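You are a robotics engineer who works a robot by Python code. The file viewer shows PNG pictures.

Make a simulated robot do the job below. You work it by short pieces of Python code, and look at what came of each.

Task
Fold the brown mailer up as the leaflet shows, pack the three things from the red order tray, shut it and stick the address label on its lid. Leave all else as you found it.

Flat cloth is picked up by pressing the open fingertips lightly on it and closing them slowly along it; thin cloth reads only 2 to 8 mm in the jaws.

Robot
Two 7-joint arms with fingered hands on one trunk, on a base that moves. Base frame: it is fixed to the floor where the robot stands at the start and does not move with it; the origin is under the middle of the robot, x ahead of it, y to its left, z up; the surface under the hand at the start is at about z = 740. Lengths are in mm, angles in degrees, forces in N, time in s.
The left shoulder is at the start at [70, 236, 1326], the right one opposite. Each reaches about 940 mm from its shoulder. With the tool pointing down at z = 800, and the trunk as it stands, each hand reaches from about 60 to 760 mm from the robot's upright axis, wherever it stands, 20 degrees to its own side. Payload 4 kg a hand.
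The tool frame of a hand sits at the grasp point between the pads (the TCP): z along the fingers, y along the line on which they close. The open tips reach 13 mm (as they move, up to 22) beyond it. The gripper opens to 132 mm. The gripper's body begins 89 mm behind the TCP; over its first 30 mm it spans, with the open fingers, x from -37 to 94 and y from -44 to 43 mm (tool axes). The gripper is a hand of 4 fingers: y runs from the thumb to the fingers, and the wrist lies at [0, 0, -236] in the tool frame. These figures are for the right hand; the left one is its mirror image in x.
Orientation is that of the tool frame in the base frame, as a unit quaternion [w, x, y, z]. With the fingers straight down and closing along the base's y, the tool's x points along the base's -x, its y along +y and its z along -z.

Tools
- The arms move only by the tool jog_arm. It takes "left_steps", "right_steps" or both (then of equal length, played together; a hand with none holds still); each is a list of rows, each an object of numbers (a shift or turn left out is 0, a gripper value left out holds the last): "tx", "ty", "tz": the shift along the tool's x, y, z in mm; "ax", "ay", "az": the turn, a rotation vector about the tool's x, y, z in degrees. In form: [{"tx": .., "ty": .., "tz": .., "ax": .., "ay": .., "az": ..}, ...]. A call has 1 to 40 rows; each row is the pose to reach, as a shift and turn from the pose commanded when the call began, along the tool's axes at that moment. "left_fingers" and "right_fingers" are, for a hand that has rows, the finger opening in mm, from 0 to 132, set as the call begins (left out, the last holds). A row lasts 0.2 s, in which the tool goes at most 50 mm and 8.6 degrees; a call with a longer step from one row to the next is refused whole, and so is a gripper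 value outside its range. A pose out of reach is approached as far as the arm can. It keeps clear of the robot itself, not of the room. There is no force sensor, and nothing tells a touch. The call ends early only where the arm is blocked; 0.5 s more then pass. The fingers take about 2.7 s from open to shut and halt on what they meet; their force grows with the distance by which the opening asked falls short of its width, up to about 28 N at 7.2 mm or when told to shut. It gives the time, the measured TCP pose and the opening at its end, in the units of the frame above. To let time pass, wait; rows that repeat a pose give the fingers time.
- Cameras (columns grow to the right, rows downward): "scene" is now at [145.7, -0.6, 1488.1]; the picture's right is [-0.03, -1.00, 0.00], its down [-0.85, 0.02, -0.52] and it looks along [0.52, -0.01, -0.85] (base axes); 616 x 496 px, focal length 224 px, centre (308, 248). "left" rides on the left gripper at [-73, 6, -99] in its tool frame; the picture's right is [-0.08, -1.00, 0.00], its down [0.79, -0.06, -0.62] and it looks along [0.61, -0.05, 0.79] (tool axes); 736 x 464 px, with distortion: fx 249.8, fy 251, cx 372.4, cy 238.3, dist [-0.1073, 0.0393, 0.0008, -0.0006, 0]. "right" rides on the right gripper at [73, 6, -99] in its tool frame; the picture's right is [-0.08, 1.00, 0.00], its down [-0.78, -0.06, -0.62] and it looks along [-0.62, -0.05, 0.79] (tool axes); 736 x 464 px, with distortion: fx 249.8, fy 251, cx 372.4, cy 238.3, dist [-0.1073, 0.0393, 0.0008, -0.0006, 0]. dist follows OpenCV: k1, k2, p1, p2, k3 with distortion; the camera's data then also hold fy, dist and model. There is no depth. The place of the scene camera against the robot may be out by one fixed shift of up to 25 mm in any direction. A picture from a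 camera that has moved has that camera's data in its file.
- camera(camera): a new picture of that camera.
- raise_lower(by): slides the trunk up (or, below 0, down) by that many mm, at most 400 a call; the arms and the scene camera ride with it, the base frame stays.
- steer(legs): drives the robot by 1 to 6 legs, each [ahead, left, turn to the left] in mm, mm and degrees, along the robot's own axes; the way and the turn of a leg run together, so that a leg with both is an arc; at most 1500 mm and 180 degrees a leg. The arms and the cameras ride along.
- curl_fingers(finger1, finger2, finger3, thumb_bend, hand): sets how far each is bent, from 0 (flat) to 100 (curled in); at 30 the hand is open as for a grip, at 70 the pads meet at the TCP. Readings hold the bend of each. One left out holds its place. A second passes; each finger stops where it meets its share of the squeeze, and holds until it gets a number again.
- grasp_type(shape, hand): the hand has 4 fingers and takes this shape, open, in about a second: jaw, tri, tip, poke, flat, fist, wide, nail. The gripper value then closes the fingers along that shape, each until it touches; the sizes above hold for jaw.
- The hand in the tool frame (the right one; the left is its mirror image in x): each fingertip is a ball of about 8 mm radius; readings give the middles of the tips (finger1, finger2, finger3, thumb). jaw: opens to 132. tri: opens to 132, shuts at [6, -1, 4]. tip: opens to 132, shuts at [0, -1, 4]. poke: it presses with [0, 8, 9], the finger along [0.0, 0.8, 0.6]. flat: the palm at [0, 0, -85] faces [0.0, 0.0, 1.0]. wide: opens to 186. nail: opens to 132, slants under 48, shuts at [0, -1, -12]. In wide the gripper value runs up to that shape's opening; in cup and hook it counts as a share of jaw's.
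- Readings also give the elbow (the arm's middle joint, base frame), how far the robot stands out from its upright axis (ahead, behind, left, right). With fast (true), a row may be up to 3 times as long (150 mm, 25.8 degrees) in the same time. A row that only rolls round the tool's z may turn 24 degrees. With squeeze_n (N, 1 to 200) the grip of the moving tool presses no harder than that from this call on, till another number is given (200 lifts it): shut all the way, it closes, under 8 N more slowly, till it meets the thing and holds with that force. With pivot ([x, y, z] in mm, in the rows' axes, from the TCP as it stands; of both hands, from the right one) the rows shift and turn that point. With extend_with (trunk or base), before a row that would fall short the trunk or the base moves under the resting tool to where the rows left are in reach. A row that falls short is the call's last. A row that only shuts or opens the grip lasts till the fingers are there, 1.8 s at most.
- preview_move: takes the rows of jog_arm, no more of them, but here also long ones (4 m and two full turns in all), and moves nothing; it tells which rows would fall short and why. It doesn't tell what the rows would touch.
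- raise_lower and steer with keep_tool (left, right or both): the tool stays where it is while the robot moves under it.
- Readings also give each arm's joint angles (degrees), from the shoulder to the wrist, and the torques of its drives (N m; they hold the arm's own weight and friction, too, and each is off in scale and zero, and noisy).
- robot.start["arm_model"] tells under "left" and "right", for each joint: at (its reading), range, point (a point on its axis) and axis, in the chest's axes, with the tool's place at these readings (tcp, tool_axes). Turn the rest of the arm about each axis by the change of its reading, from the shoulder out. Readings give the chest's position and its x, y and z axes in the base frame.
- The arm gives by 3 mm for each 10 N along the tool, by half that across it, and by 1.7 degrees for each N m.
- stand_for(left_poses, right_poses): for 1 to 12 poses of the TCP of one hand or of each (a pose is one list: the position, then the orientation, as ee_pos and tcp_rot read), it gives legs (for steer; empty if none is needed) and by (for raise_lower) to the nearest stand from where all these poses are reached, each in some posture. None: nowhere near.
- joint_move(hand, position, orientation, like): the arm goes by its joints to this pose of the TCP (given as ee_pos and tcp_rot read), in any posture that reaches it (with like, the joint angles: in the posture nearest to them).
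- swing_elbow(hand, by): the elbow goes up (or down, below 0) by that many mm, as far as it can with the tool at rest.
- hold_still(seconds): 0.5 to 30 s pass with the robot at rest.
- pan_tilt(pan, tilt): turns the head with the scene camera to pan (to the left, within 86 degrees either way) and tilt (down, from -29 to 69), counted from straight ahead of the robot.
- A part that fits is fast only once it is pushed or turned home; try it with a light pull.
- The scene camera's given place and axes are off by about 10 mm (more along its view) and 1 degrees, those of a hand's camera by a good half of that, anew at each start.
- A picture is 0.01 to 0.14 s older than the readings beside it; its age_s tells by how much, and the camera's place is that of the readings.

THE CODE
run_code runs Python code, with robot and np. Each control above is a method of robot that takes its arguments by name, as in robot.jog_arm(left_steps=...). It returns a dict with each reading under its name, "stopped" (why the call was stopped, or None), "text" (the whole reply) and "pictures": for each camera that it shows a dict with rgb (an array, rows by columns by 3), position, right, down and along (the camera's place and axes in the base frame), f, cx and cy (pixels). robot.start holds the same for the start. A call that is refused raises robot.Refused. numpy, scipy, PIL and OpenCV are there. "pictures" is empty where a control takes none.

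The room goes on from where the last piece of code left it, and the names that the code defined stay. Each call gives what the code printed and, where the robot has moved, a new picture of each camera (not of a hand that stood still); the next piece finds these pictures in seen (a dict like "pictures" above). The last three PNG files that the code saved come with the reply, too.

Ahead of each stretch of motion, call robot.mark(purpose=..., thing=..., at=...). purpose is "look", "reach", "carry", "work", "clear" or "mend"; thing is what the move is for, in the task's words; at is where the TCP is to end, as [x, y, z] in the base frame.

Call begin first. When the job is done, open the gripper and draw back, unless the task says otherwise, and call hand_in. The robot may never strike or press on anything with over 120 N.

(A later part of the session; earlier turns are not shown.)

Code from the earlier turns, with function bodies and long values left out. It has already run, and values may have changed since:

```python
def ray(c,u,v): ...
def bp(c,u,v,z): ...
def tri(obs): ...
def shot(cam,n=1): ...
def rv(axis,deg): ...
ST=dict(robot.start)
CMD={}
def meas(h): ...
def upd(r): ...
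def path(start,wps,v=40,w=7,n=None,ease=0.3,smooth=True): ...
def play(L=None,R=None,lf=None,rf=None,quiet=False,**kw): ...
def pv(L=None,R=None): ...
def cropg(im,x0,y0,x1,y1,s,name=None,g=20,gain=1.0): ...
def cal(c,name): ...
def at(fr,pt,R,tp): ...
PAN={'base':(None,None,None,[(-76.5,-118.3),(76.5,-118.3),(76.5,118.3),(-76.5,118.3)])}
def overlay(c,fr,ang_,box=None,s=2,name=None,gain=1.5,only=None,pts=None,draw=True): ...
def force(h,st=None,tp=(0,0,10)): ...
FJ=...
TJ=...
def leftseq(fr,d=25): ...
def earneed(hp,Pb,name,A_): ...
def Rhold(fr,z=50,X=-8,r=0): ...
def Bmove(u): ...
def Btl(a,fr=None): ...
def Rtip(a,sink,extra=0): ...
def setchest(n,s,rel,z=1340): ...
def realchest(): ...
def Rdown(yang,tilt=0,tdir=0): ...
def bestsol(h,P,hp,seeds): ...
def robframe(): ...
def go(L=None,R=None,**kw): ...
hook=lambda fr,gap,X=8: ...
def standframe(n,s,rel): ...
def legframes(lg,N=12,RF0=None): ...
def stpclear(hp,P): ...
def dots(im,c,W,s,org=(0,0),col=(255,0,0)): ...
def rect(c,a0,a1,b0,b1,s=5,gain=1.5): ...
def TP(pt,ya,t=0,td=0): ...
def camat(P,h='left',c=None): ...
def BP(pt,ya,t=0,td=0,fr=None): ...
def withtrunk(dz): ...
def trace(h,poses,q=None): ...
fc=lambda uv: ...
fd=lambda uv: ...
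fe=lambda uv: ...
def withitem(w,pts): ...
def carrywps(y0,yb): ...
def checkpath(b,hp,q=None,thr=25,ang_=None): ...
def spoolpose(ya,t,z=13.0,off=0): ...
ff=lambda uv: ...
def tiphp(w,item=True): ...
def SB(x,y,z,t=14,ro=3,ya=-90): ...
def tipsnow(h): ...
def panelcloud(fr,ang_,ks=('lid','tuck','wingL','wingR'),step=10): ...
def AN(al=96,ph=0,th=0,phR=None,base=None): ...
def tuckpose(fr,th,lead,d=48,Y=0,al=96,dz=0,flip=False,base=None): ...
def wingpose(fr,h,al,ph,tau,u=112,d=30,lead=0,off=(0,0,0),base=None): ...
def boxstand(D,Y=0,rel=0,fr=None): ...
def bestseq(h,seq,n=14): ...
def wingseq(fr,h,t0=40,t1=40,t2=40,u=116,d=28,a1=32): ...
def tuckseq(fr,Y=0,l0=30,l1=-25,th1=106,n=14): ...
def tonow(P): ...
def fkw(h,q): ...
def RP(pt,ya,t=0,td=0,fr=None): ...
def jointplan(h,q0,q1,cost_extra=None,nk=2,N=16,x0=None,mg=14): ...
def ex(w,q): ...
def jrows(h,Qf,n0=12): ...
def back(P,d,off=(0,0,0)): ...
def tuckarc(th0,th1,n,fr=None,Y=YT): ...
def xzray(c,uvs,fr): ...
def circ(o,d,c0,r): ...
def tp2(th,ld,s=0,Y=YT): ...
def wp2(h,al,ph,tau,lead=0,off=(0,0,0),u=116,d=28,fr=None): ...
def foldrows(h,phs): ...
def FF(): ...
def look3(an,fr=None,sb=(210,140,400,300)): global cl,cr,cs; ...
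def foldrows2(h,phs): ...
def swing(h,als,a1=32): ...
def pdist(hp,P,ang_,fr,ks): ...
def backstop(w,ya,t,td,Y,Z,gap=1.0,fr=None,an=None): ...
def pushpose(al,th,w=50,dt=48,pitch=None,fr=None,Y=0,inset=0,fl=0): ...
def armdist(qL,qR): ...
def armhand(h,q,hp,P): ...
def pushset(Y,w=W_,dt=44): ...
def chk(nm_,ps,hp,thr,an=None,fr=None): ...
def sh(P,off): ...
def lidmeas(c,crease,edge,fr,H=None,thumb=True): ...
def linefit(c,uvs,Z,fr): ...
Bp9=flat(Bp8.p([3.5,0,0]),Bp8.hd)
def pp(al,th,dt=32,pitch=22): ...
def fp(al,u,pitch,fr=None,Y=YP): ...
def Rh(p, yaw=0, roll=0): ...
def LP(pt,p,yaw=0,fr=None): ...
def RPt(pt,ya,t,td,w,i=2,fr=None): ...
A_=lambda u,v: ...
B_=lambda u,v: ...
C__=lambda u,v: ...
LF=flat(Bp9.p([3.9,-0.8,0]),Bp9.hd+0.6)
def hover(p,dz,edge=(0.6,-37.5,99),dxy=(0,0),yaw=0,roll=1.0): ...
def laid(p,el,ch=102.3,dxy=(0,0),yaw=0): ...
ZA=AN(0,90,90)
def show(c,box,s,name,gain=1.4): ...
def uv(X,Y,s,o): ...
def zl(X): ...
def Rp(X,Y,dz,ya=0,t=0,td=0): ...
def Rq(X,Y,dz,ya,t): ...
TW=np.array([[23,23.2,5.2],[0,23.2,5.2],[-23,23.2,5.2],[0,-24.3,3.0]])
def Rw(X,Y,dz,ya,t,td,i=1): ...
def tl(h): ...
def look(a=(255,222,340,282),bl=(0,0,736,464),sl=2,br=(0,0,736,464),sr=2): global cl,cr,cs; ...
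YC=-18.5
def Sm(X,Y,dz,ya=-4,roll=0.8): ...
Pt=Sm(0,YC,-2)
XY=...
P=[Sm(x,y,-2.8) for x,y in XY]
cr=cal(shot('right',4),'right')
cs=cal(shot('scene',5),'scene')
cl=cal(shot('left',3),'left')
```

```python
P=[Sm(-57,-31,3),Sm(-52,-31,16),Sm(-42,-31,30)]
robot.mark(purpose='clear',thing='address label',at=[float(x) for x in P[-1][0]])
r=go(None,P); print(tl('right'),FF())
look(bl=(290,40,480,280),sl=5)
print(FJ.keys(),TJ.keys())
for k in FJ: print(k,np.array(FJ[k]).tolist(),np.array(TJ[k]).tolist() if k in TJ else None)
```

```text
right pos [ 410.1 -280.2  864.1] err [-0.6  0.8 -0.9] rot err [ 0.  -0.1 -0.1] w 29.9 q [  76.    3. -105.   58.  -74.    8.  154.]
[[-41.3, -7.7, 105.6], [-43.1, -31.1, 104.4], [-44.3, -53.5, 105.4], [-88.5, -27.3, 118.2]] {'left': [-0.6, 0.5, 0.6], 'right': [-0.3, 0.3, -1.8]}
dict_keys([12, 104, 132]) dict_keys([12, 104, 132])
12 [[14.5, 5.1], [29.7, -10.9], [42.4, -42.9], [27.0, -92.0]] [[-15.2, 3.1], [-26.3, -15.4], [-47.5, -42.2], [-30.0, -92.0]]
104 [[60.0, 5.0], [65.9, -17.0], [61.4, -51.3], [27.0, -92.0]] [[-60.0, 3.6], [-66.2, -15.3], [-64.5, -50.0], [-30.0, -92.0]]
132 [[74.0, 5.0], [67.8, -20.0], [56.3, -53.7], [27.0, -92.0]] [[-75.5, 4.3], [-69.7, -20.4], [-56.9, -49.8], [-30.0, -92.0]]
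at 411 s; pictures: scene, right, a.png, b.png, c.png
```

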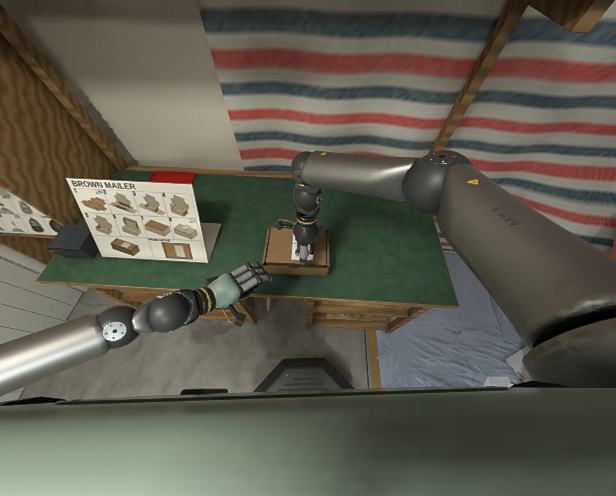

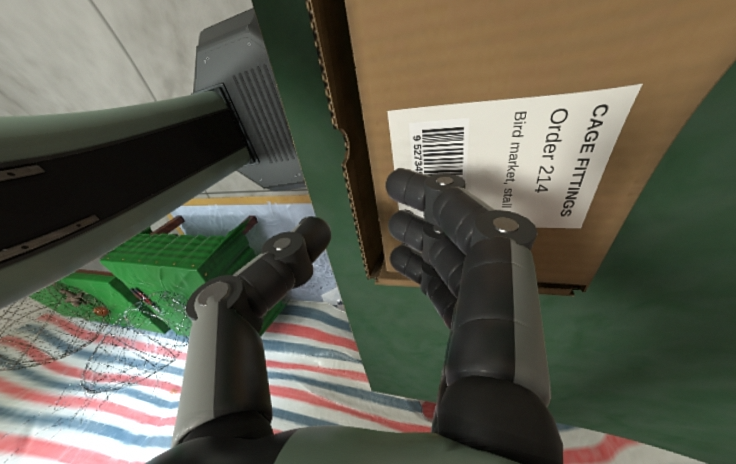

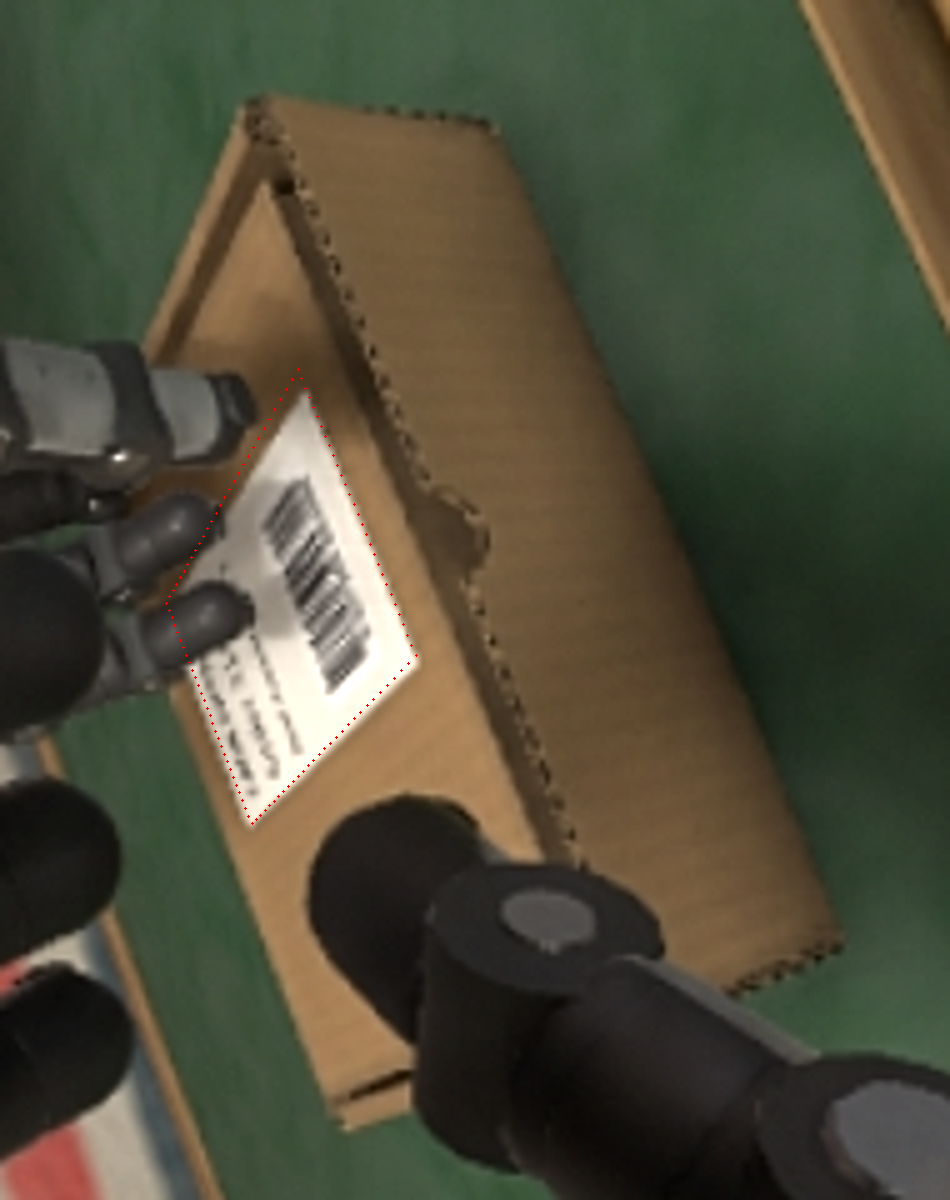

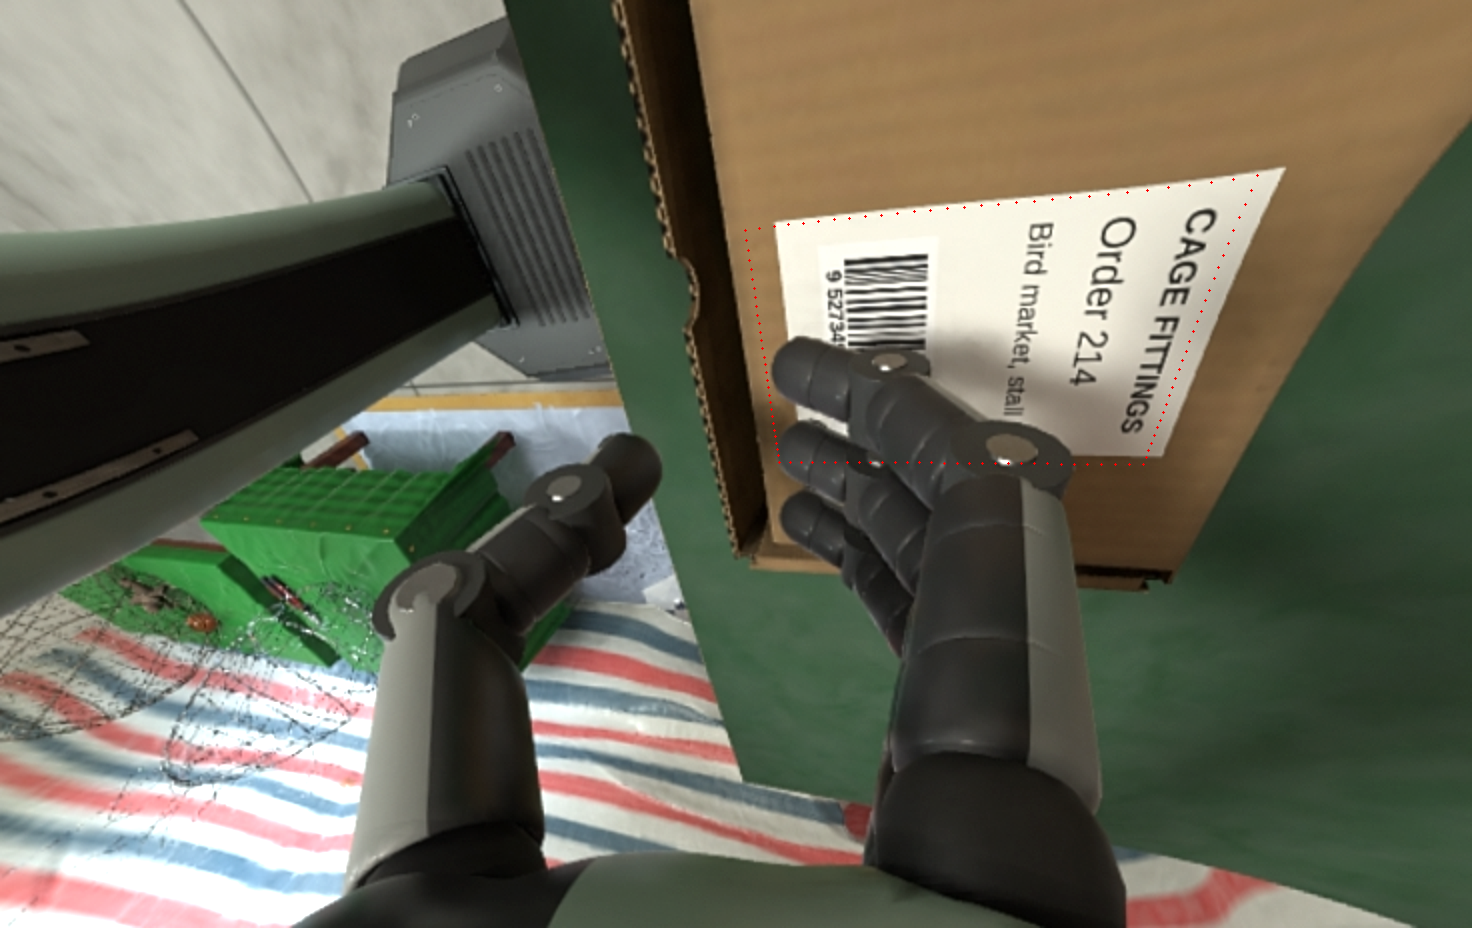

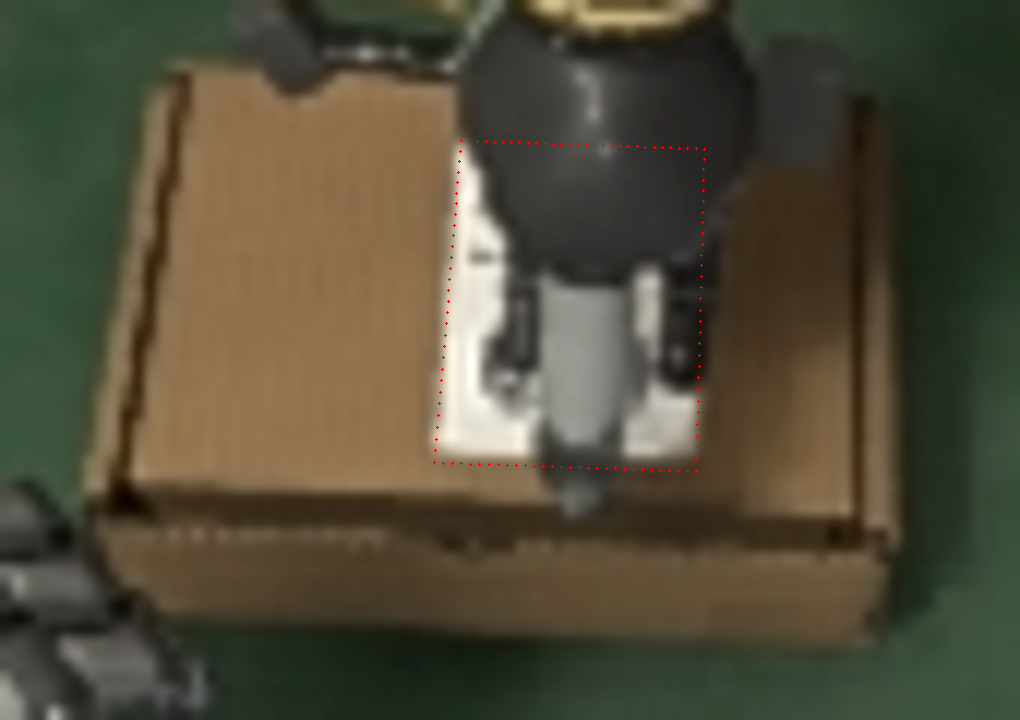

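```python
def f2(c,X,Y,s,o,z): return LF.inv(bp(c,*uv(X,Y,s,o),740.6+z)).round(1)
print('front wall top outer',[f2(cr,*p,2,(0,0),77) for p in [(613,0),(640,140),(665,255),(688,340),(712,470),(733,555)]])
print('back top',[f2(cr,*p,2,(0,0),77.5) for p in [(1472,120),(1380,238),(1290,375),(1220,495),(1170,582)]])
print('lid front z73',[f2(cr,*p,2,(0,0),73) for p in [(690,0),(715,170),(740,320),(772,542)]])
print('label',[f2(cr,*p,2,(0,0),z) for p,z in [((776,222),73.5),((1286,167),77),((1163,456),77)]])
for o in ([(cr,388,111),(cl,*uv(419,657,5,(290,40)))],[(cr,643,83.5),(cl,*uv(250,828,5,(290,40)))],[(cr,386,271),(cl,*uv(268,177,5,(290,40)))]):
    X_,e=tri(o); print(LF.inv(X_),e)
print(ST['chest'] if 'chest' in ST else [k for k in ST])
```

```text
front wall top outer [array([-82. ,  73.7,  77. ]), array([-83.3,  45.2,  77. ]), array([-83.8,  15.4,  77. ]), array([-82.6, -11.2,  77. ]), array([-84.9, -62.8,  77. ]), array([ -84.7, -108.3,   77. ])]
back top [array([84.5, 21.5, 77.5]), array([84.6,  3.2, 77.5]), array([ 84.4, -29. ,  77.5]), array([ 83.6, -70.1,  77.5]), array([  82.6, -111.2,   77.5])]
lid front z73 [array([-64.7,  70.8,  73. ]), array([-65.6,  34.9,  73. ]), array([-65.6,  -7.4,  73. ]), array([ -67.5, -103.3,   73. ])]
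label [array([-50.6,  19.9,  73.5]), array([62.9, 20.1, 77. ]), array([ 63.3, -55.6,  77. ])]
[-51.2  18.4  71.6] [array([-0.3,  2.3]), array([0.4, 0.9])]
[63.1 19.7 76.5] [array([-0.8,  1.1]), array([0.1, 0.2])]
[ -68.4 -106.    70.5] [array([-0. ,  0.2]), array([0.1, 0.1])]
['stopped', 'text', 'clock', 'left_ee_pos', 'left_tcp_rot', 'left_gripper_width', 'left_shape', 'left_bend', 'left_fingertips', 'left_joint angles', 'left_joint torques', 'left_elbow', 'right_ee_pos', 'right_tcp_rot', 'right_gripper_width', 'right_shape', 'right_bend', 'right_fingertips', 'right_joint angles', 'right_joint torques', 'right_elbow', 'trunk travel left (down, up)', 'robot x, y, heading', 'stands out', 'chest position', 'chest axes', 'head pan, tilt', 'pictures', 'arm_model', "left joints allow a turn about the tool's z of", "right joints allow a turn about the tool's z of", 'taken', 'right hand out of reach, approached as far as the arm can']
at 411 s; pictures: none, as the robot has not moved
```

```python
def Sq(Z,X=0.5,Y=-34,t=0): return LF.pose(np.array([X,Y,Z],float),Rdown(0,t,180))
P=path(CMD['right'],[Sq(108,-10,-34,3),Sq(97)],v=10,w=2.5,ease=0.4)
print(len(P),pv(None,P+path(P[-1],[Sq(62)],v=15)))
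robot.mark(purpose='mend',thing='brown mailer',at=[float(x) for x in P[-1][0]])
r=go(None,P,rf=186); print(tl('right'),ST['right_fingertips'],ST['right_bend'])
look(bl=(240,20,480,300),sl=4)
```

```text
9 every row is in reach
right pos [ 471.4 -302.1  836.9] err [ 0.6  1.1 -0.7] rot err [-0.2  0.1  0.1] w 160.8 q [  76.    0. -111.   53.  -65.    1.  149.]
[[90.9, -9.7, 93.5], [90.6, -32.7, 93.8], [91.0, -55.2, 94.0], [-90.1, -32.9, 94.9]] [[22.9, 90.2, -5.2], [-0.1, 89.8, -5.4], [-22.6, 90.2, -5.5], [0.0, -90.9, -6.3]] [15.0, 15.0, 15.0, 1.0]
at 413 s; pictures: scene, right, a.png, b.png, c.png
```

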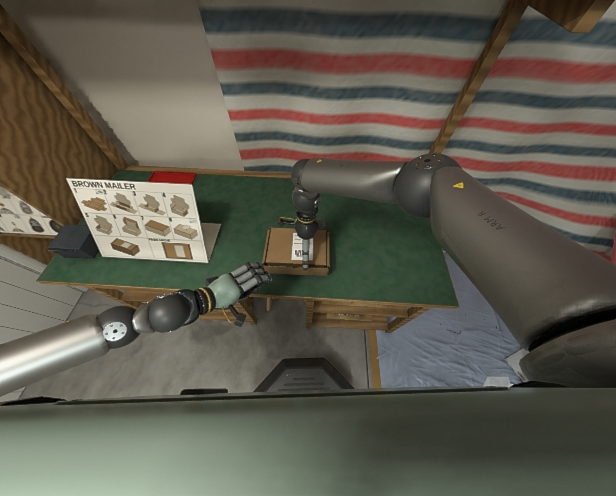

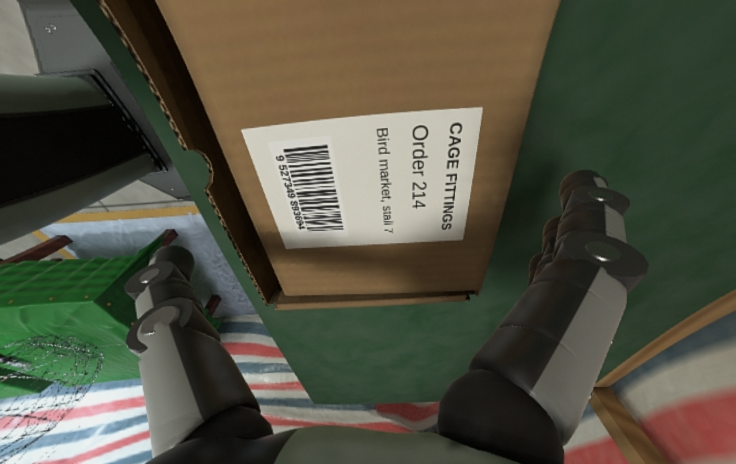

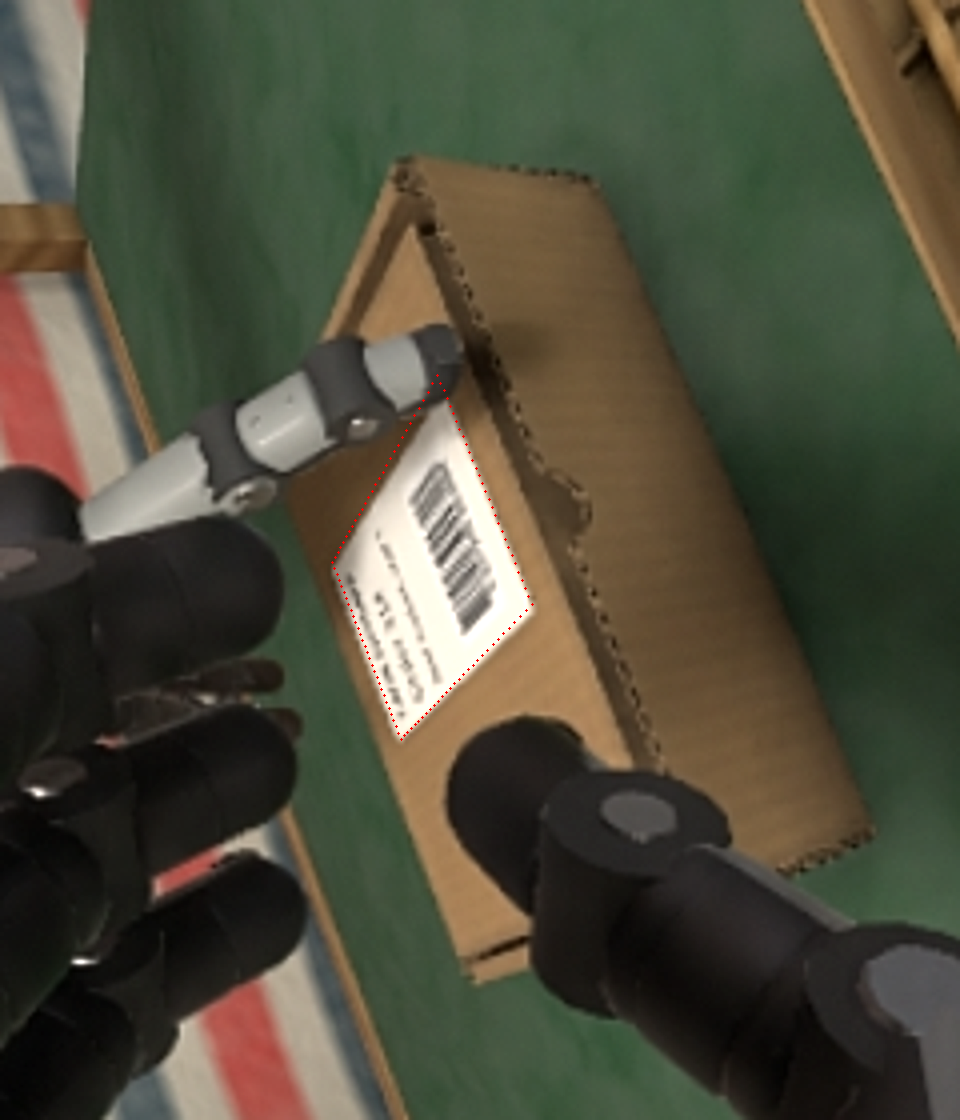

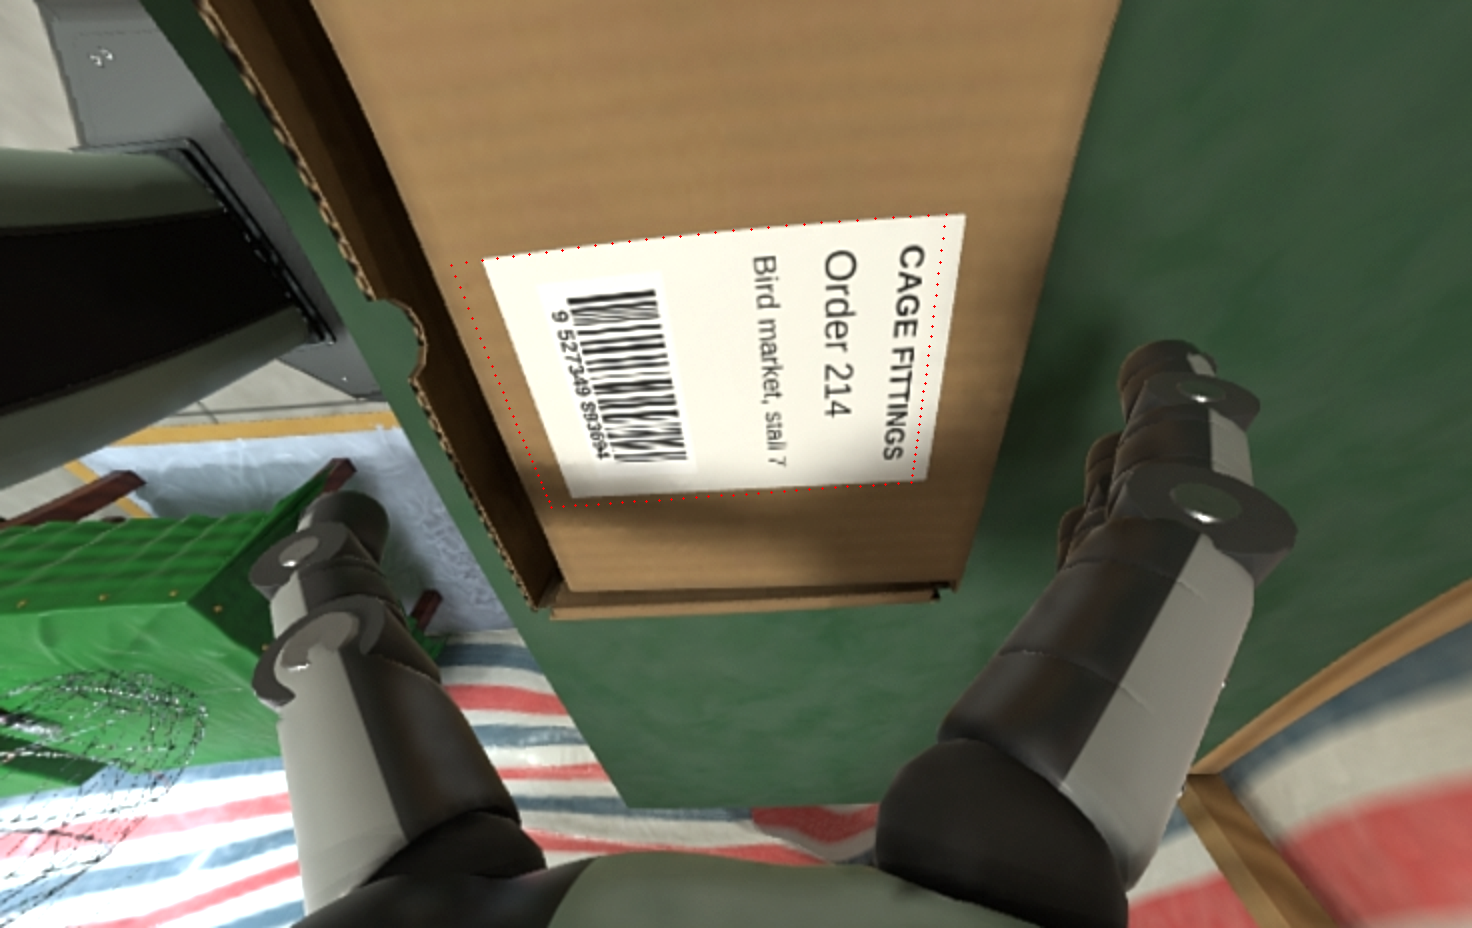

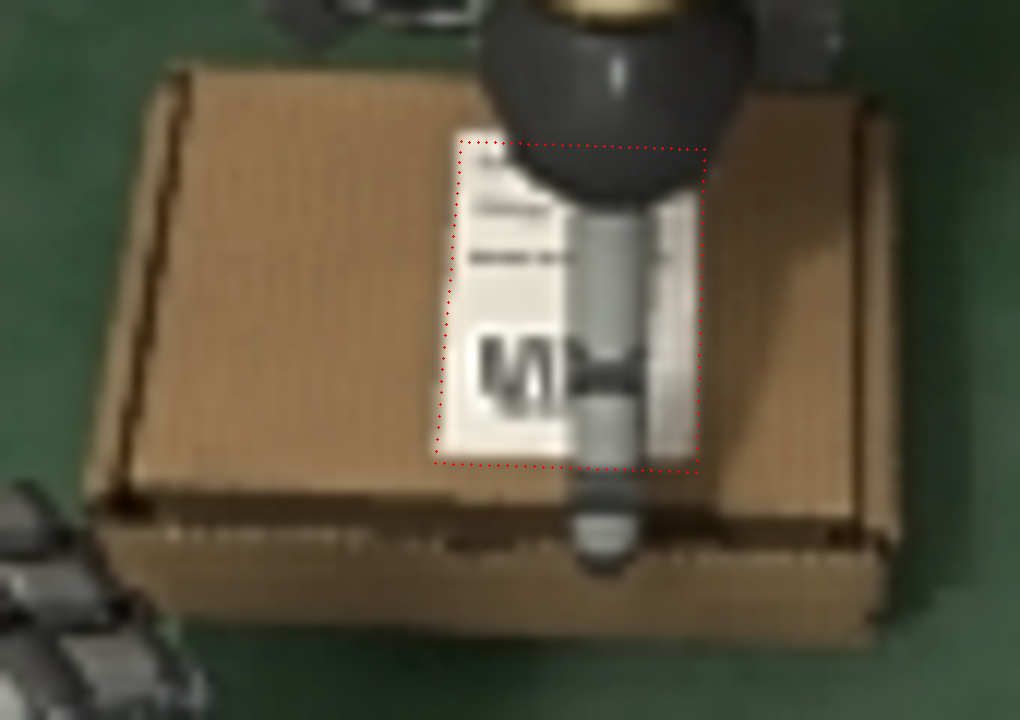

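```python
r=upd(robot.camera(camera='right')); print(ST['right_gripper_width'],ST['right_fingertips'],ST['right_bend'],tl('right'))
p,Rm=meas('right')
def tp(u,v,x):
    d=Rm.T@ray(cr,u,v); o=Rm.T@(np.array(cr['position'])-p); return (o+d*(x-o[0])/d[0]).round(1)
print('f distal',tp(1207/2,391/2,23+10),'f mid',tp(1205/2,503/2,23+11.5),'th distal',tp(298/2,551/2,11),'th mid',tp(317/2,640/2,13))
print('front',[f2(cr,*q_,2,(0,0),77) for q_ in [(197,0),(280,140),(366,298),(410,378),(470,500),(533,610)]])
print('back',[f2(cr,*q_,2,(0,0),77.5) for q_ in [(1120,0),(1068,195),(1020,380),(985,490),(958,590)]])
```

```text
160.8 [[22.9, 90.2, -5.2], [-0.1, 89.8, -5.4], [-22.6, 90.2, -5.5], [0.0, -90.9, -6.3]] [15.0, 15.0, 15.0, 1.0] [[90.9, -9.7, 93.5], [90.6, -32.7, 93.8], [91.0, -55.2, 94.0], [-90.1, -32.9, 94.9]]
f distal [ 33.   87.2 -33.8] f mid [ 34.5  65.6 -61.3] th distal [ 11.  -88.3 -33.7] th mid [ 13.  -64.1 -57.9]
front [array([-83.1,  66.9,  77. ]), array([-84.4,  48. ,  77. ]), array([-84.7,  14.4,  77. ]), array([-84.1,  -8.4,  77. ]), array([-85.9, -53.4,  77. ]), array([ -85.6, -112.3,   77. ])]
back [array([85.5, 53.4, 77.5]), array([86. , 21.9, 77.5]), array([ 85.4, -24.6,  77.5]), array([ 83.4, -64. ,  77.5]), array([  83.6, -114.4,   77.5])]
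at 413 s; pictures: none, as the robot has not moved
```

```python
P=path(CMD['right'],[Sq(62.5,0.3)],v=10,ease=0.6)
robot.mark(purpose='mend',thing='brown mailer',at=[float(x) for x in P[-1][0]])
f0={h:force(h)[0] for h in ('left','right')}
r=go(None,P); print(tl('right'),ST['right_gripper_width'],FF())
c1=cal(shot('right',1),'right'); show(c1,(0,0,736,464),2,'d.png',gain=1.2)
if ST['right_gripper_width']>180 and abs(meas('right')[0][2]-CMD['right'][0][2])<3.5:
    r=play(None,[CMD['right']],rf=146,squeeze_n=12); print(tl('right'),ST['right_gripper_width'],FF(),ST['right_fingertips'])
look(bl=(240,20,480,300),sl=4)
```

```text
right pos [ 471.3 -301.3  801.9] err [ 0.7  1.9 -1.2] rot err [-0.2  0.1  0.1] w 184.6 q [  72.   -2. -113.   46.  -62.    1.  146.]
[[101.9, -8.8, 66.0], [102.8, -31.9, 66.3], [101.5, -55.4, 65.0], [-101.5, -32.3, 69.4]] 184.6 {'left': [1.6, -1.2, -1.7], 'right': [-1.1, 0.3, -1.8]}
right pos [ 470.7 -302.2  803.7] err [0.1 1.  0.6] rot err [-0.1  0.3  0.1] w 162.8 q [  72.   -2. -113.   46.  -62.    2.  146.]
[[90.2, -9.6, 60.2], [90.1, -32.2, 59.8], [90.4, -56.0, 59.5], [-88.3, -33.2, 60.9]] 162.8 {'left': [0.9, -0.8, -1.1], 'right': [-0.9, 0.5, 2.2]} [[23.3, 90.1, -5.5], [0.7, 89.9, -5.0], [-23.1, 90.2, -4.6], [0.0, -88.5, -5.1]]
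at 416 s; pictures: scene, right, a.png, b.png, c.png
```

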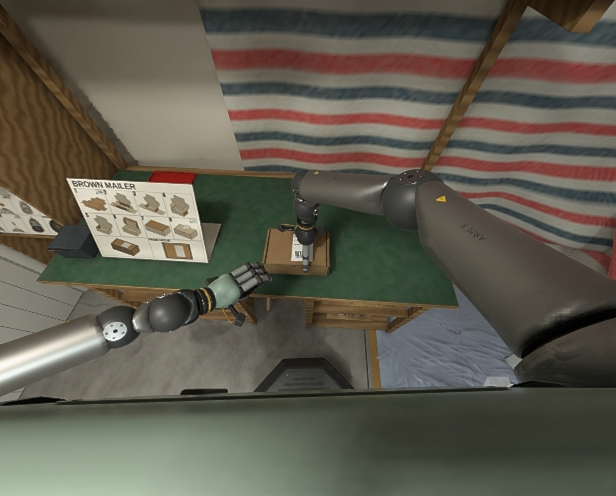

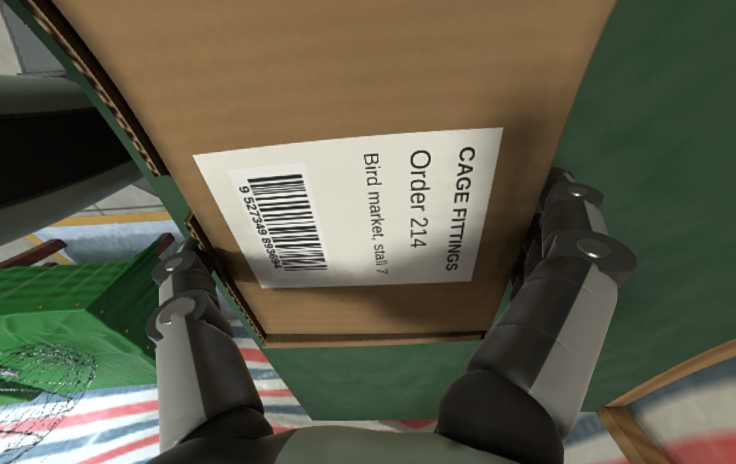

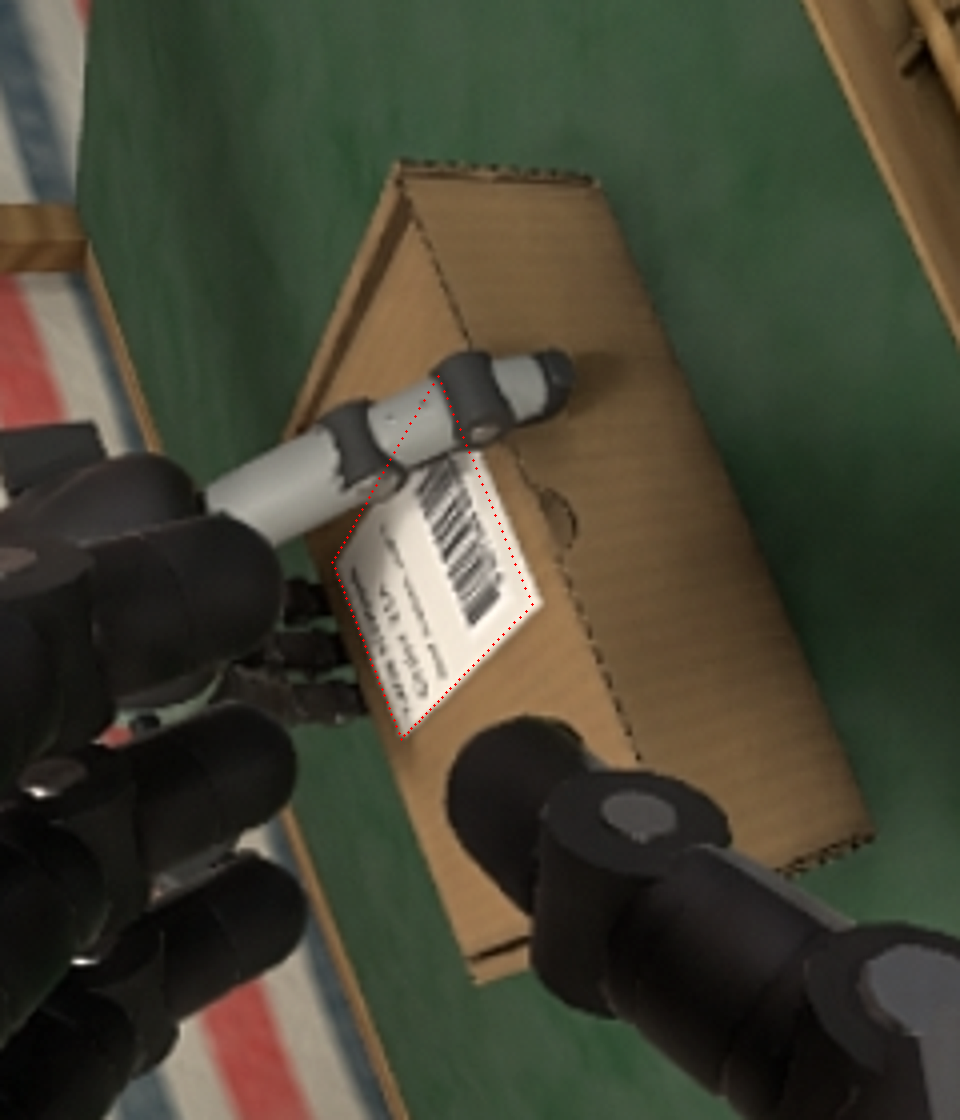

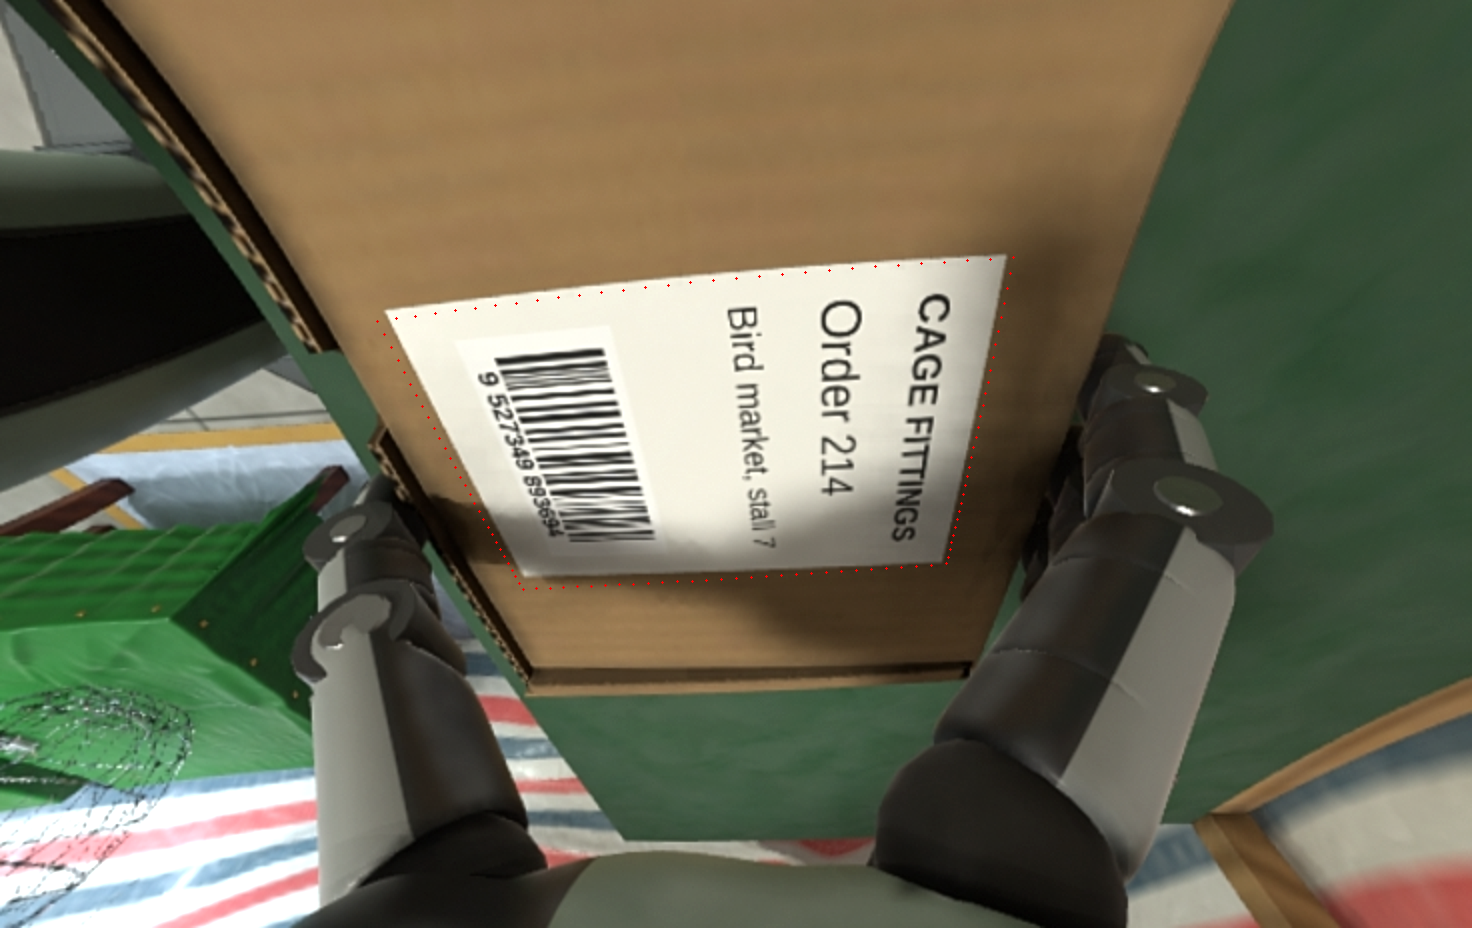

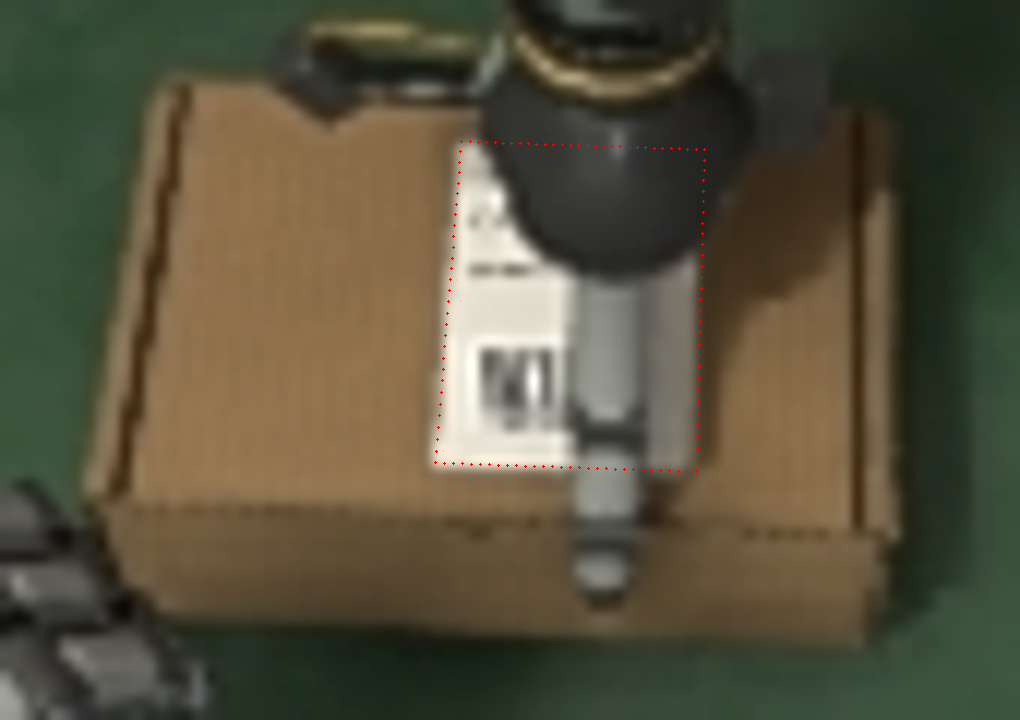

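```python
print('back held',[f2(cr,*q_,2,(0,0),77.5) for q_ in [(1230,0),(1160,170),(1105,320),(1010,590),(975,665)]])
print('front held',[f2(cr,*q_,2,(0,0),77) for q_ in [(45,0),(190,180),(303,350),(372,445),(528,682)]])
P=[Sq(63,0.3),Sq(63.5,0.3),Sq(67,0.3),Sq(76,0.3),Sq(90,0.3),Sq(104,0.3),Sq(112,0.3)]
robot.mark(purpose='clear',thing='brown mailer',at=[float(x) for x in P[-1][0]])
r=go(None,P,rf=184); print(tl('right'),ST['right_gripper_width'])
look(bl=(240,20,480,300),sl=4)
```

```text
back held [array([79.4, 49.9, 77.5]), array([79.6, 31.6, 77.5]), array([79. ,  6.9, 77.5]), array([ 79.1, -71.9,  77.5]), array([  77.1, -111. ,   77.5])]
front held [array([-75.2,  61.4,  77. ]), array([-76.4,  44.3,  77. ]), array([-77.7,  15.5,  77. ]), array([-75.9,  -7.8,  77. ]), array([ -76.8, -108.5,   77. ])]
right pos [ 470.9 -301.1  851.6] err [ 0.3  2.1 -1. ] rot err [-0.1  0.2  0.1] w 184.1 q [  77.    2. -108.   55.  -67.   -1.  149.]
[[101.2, -9.1, 114.7], [101.8, -31.5, 115.3], [99.6, -54.1, 114.4], [-100.6, -31.8, 119.9]] 184.1
at 419 s; pictures: scene, right, a.png, b.png, c.png
```

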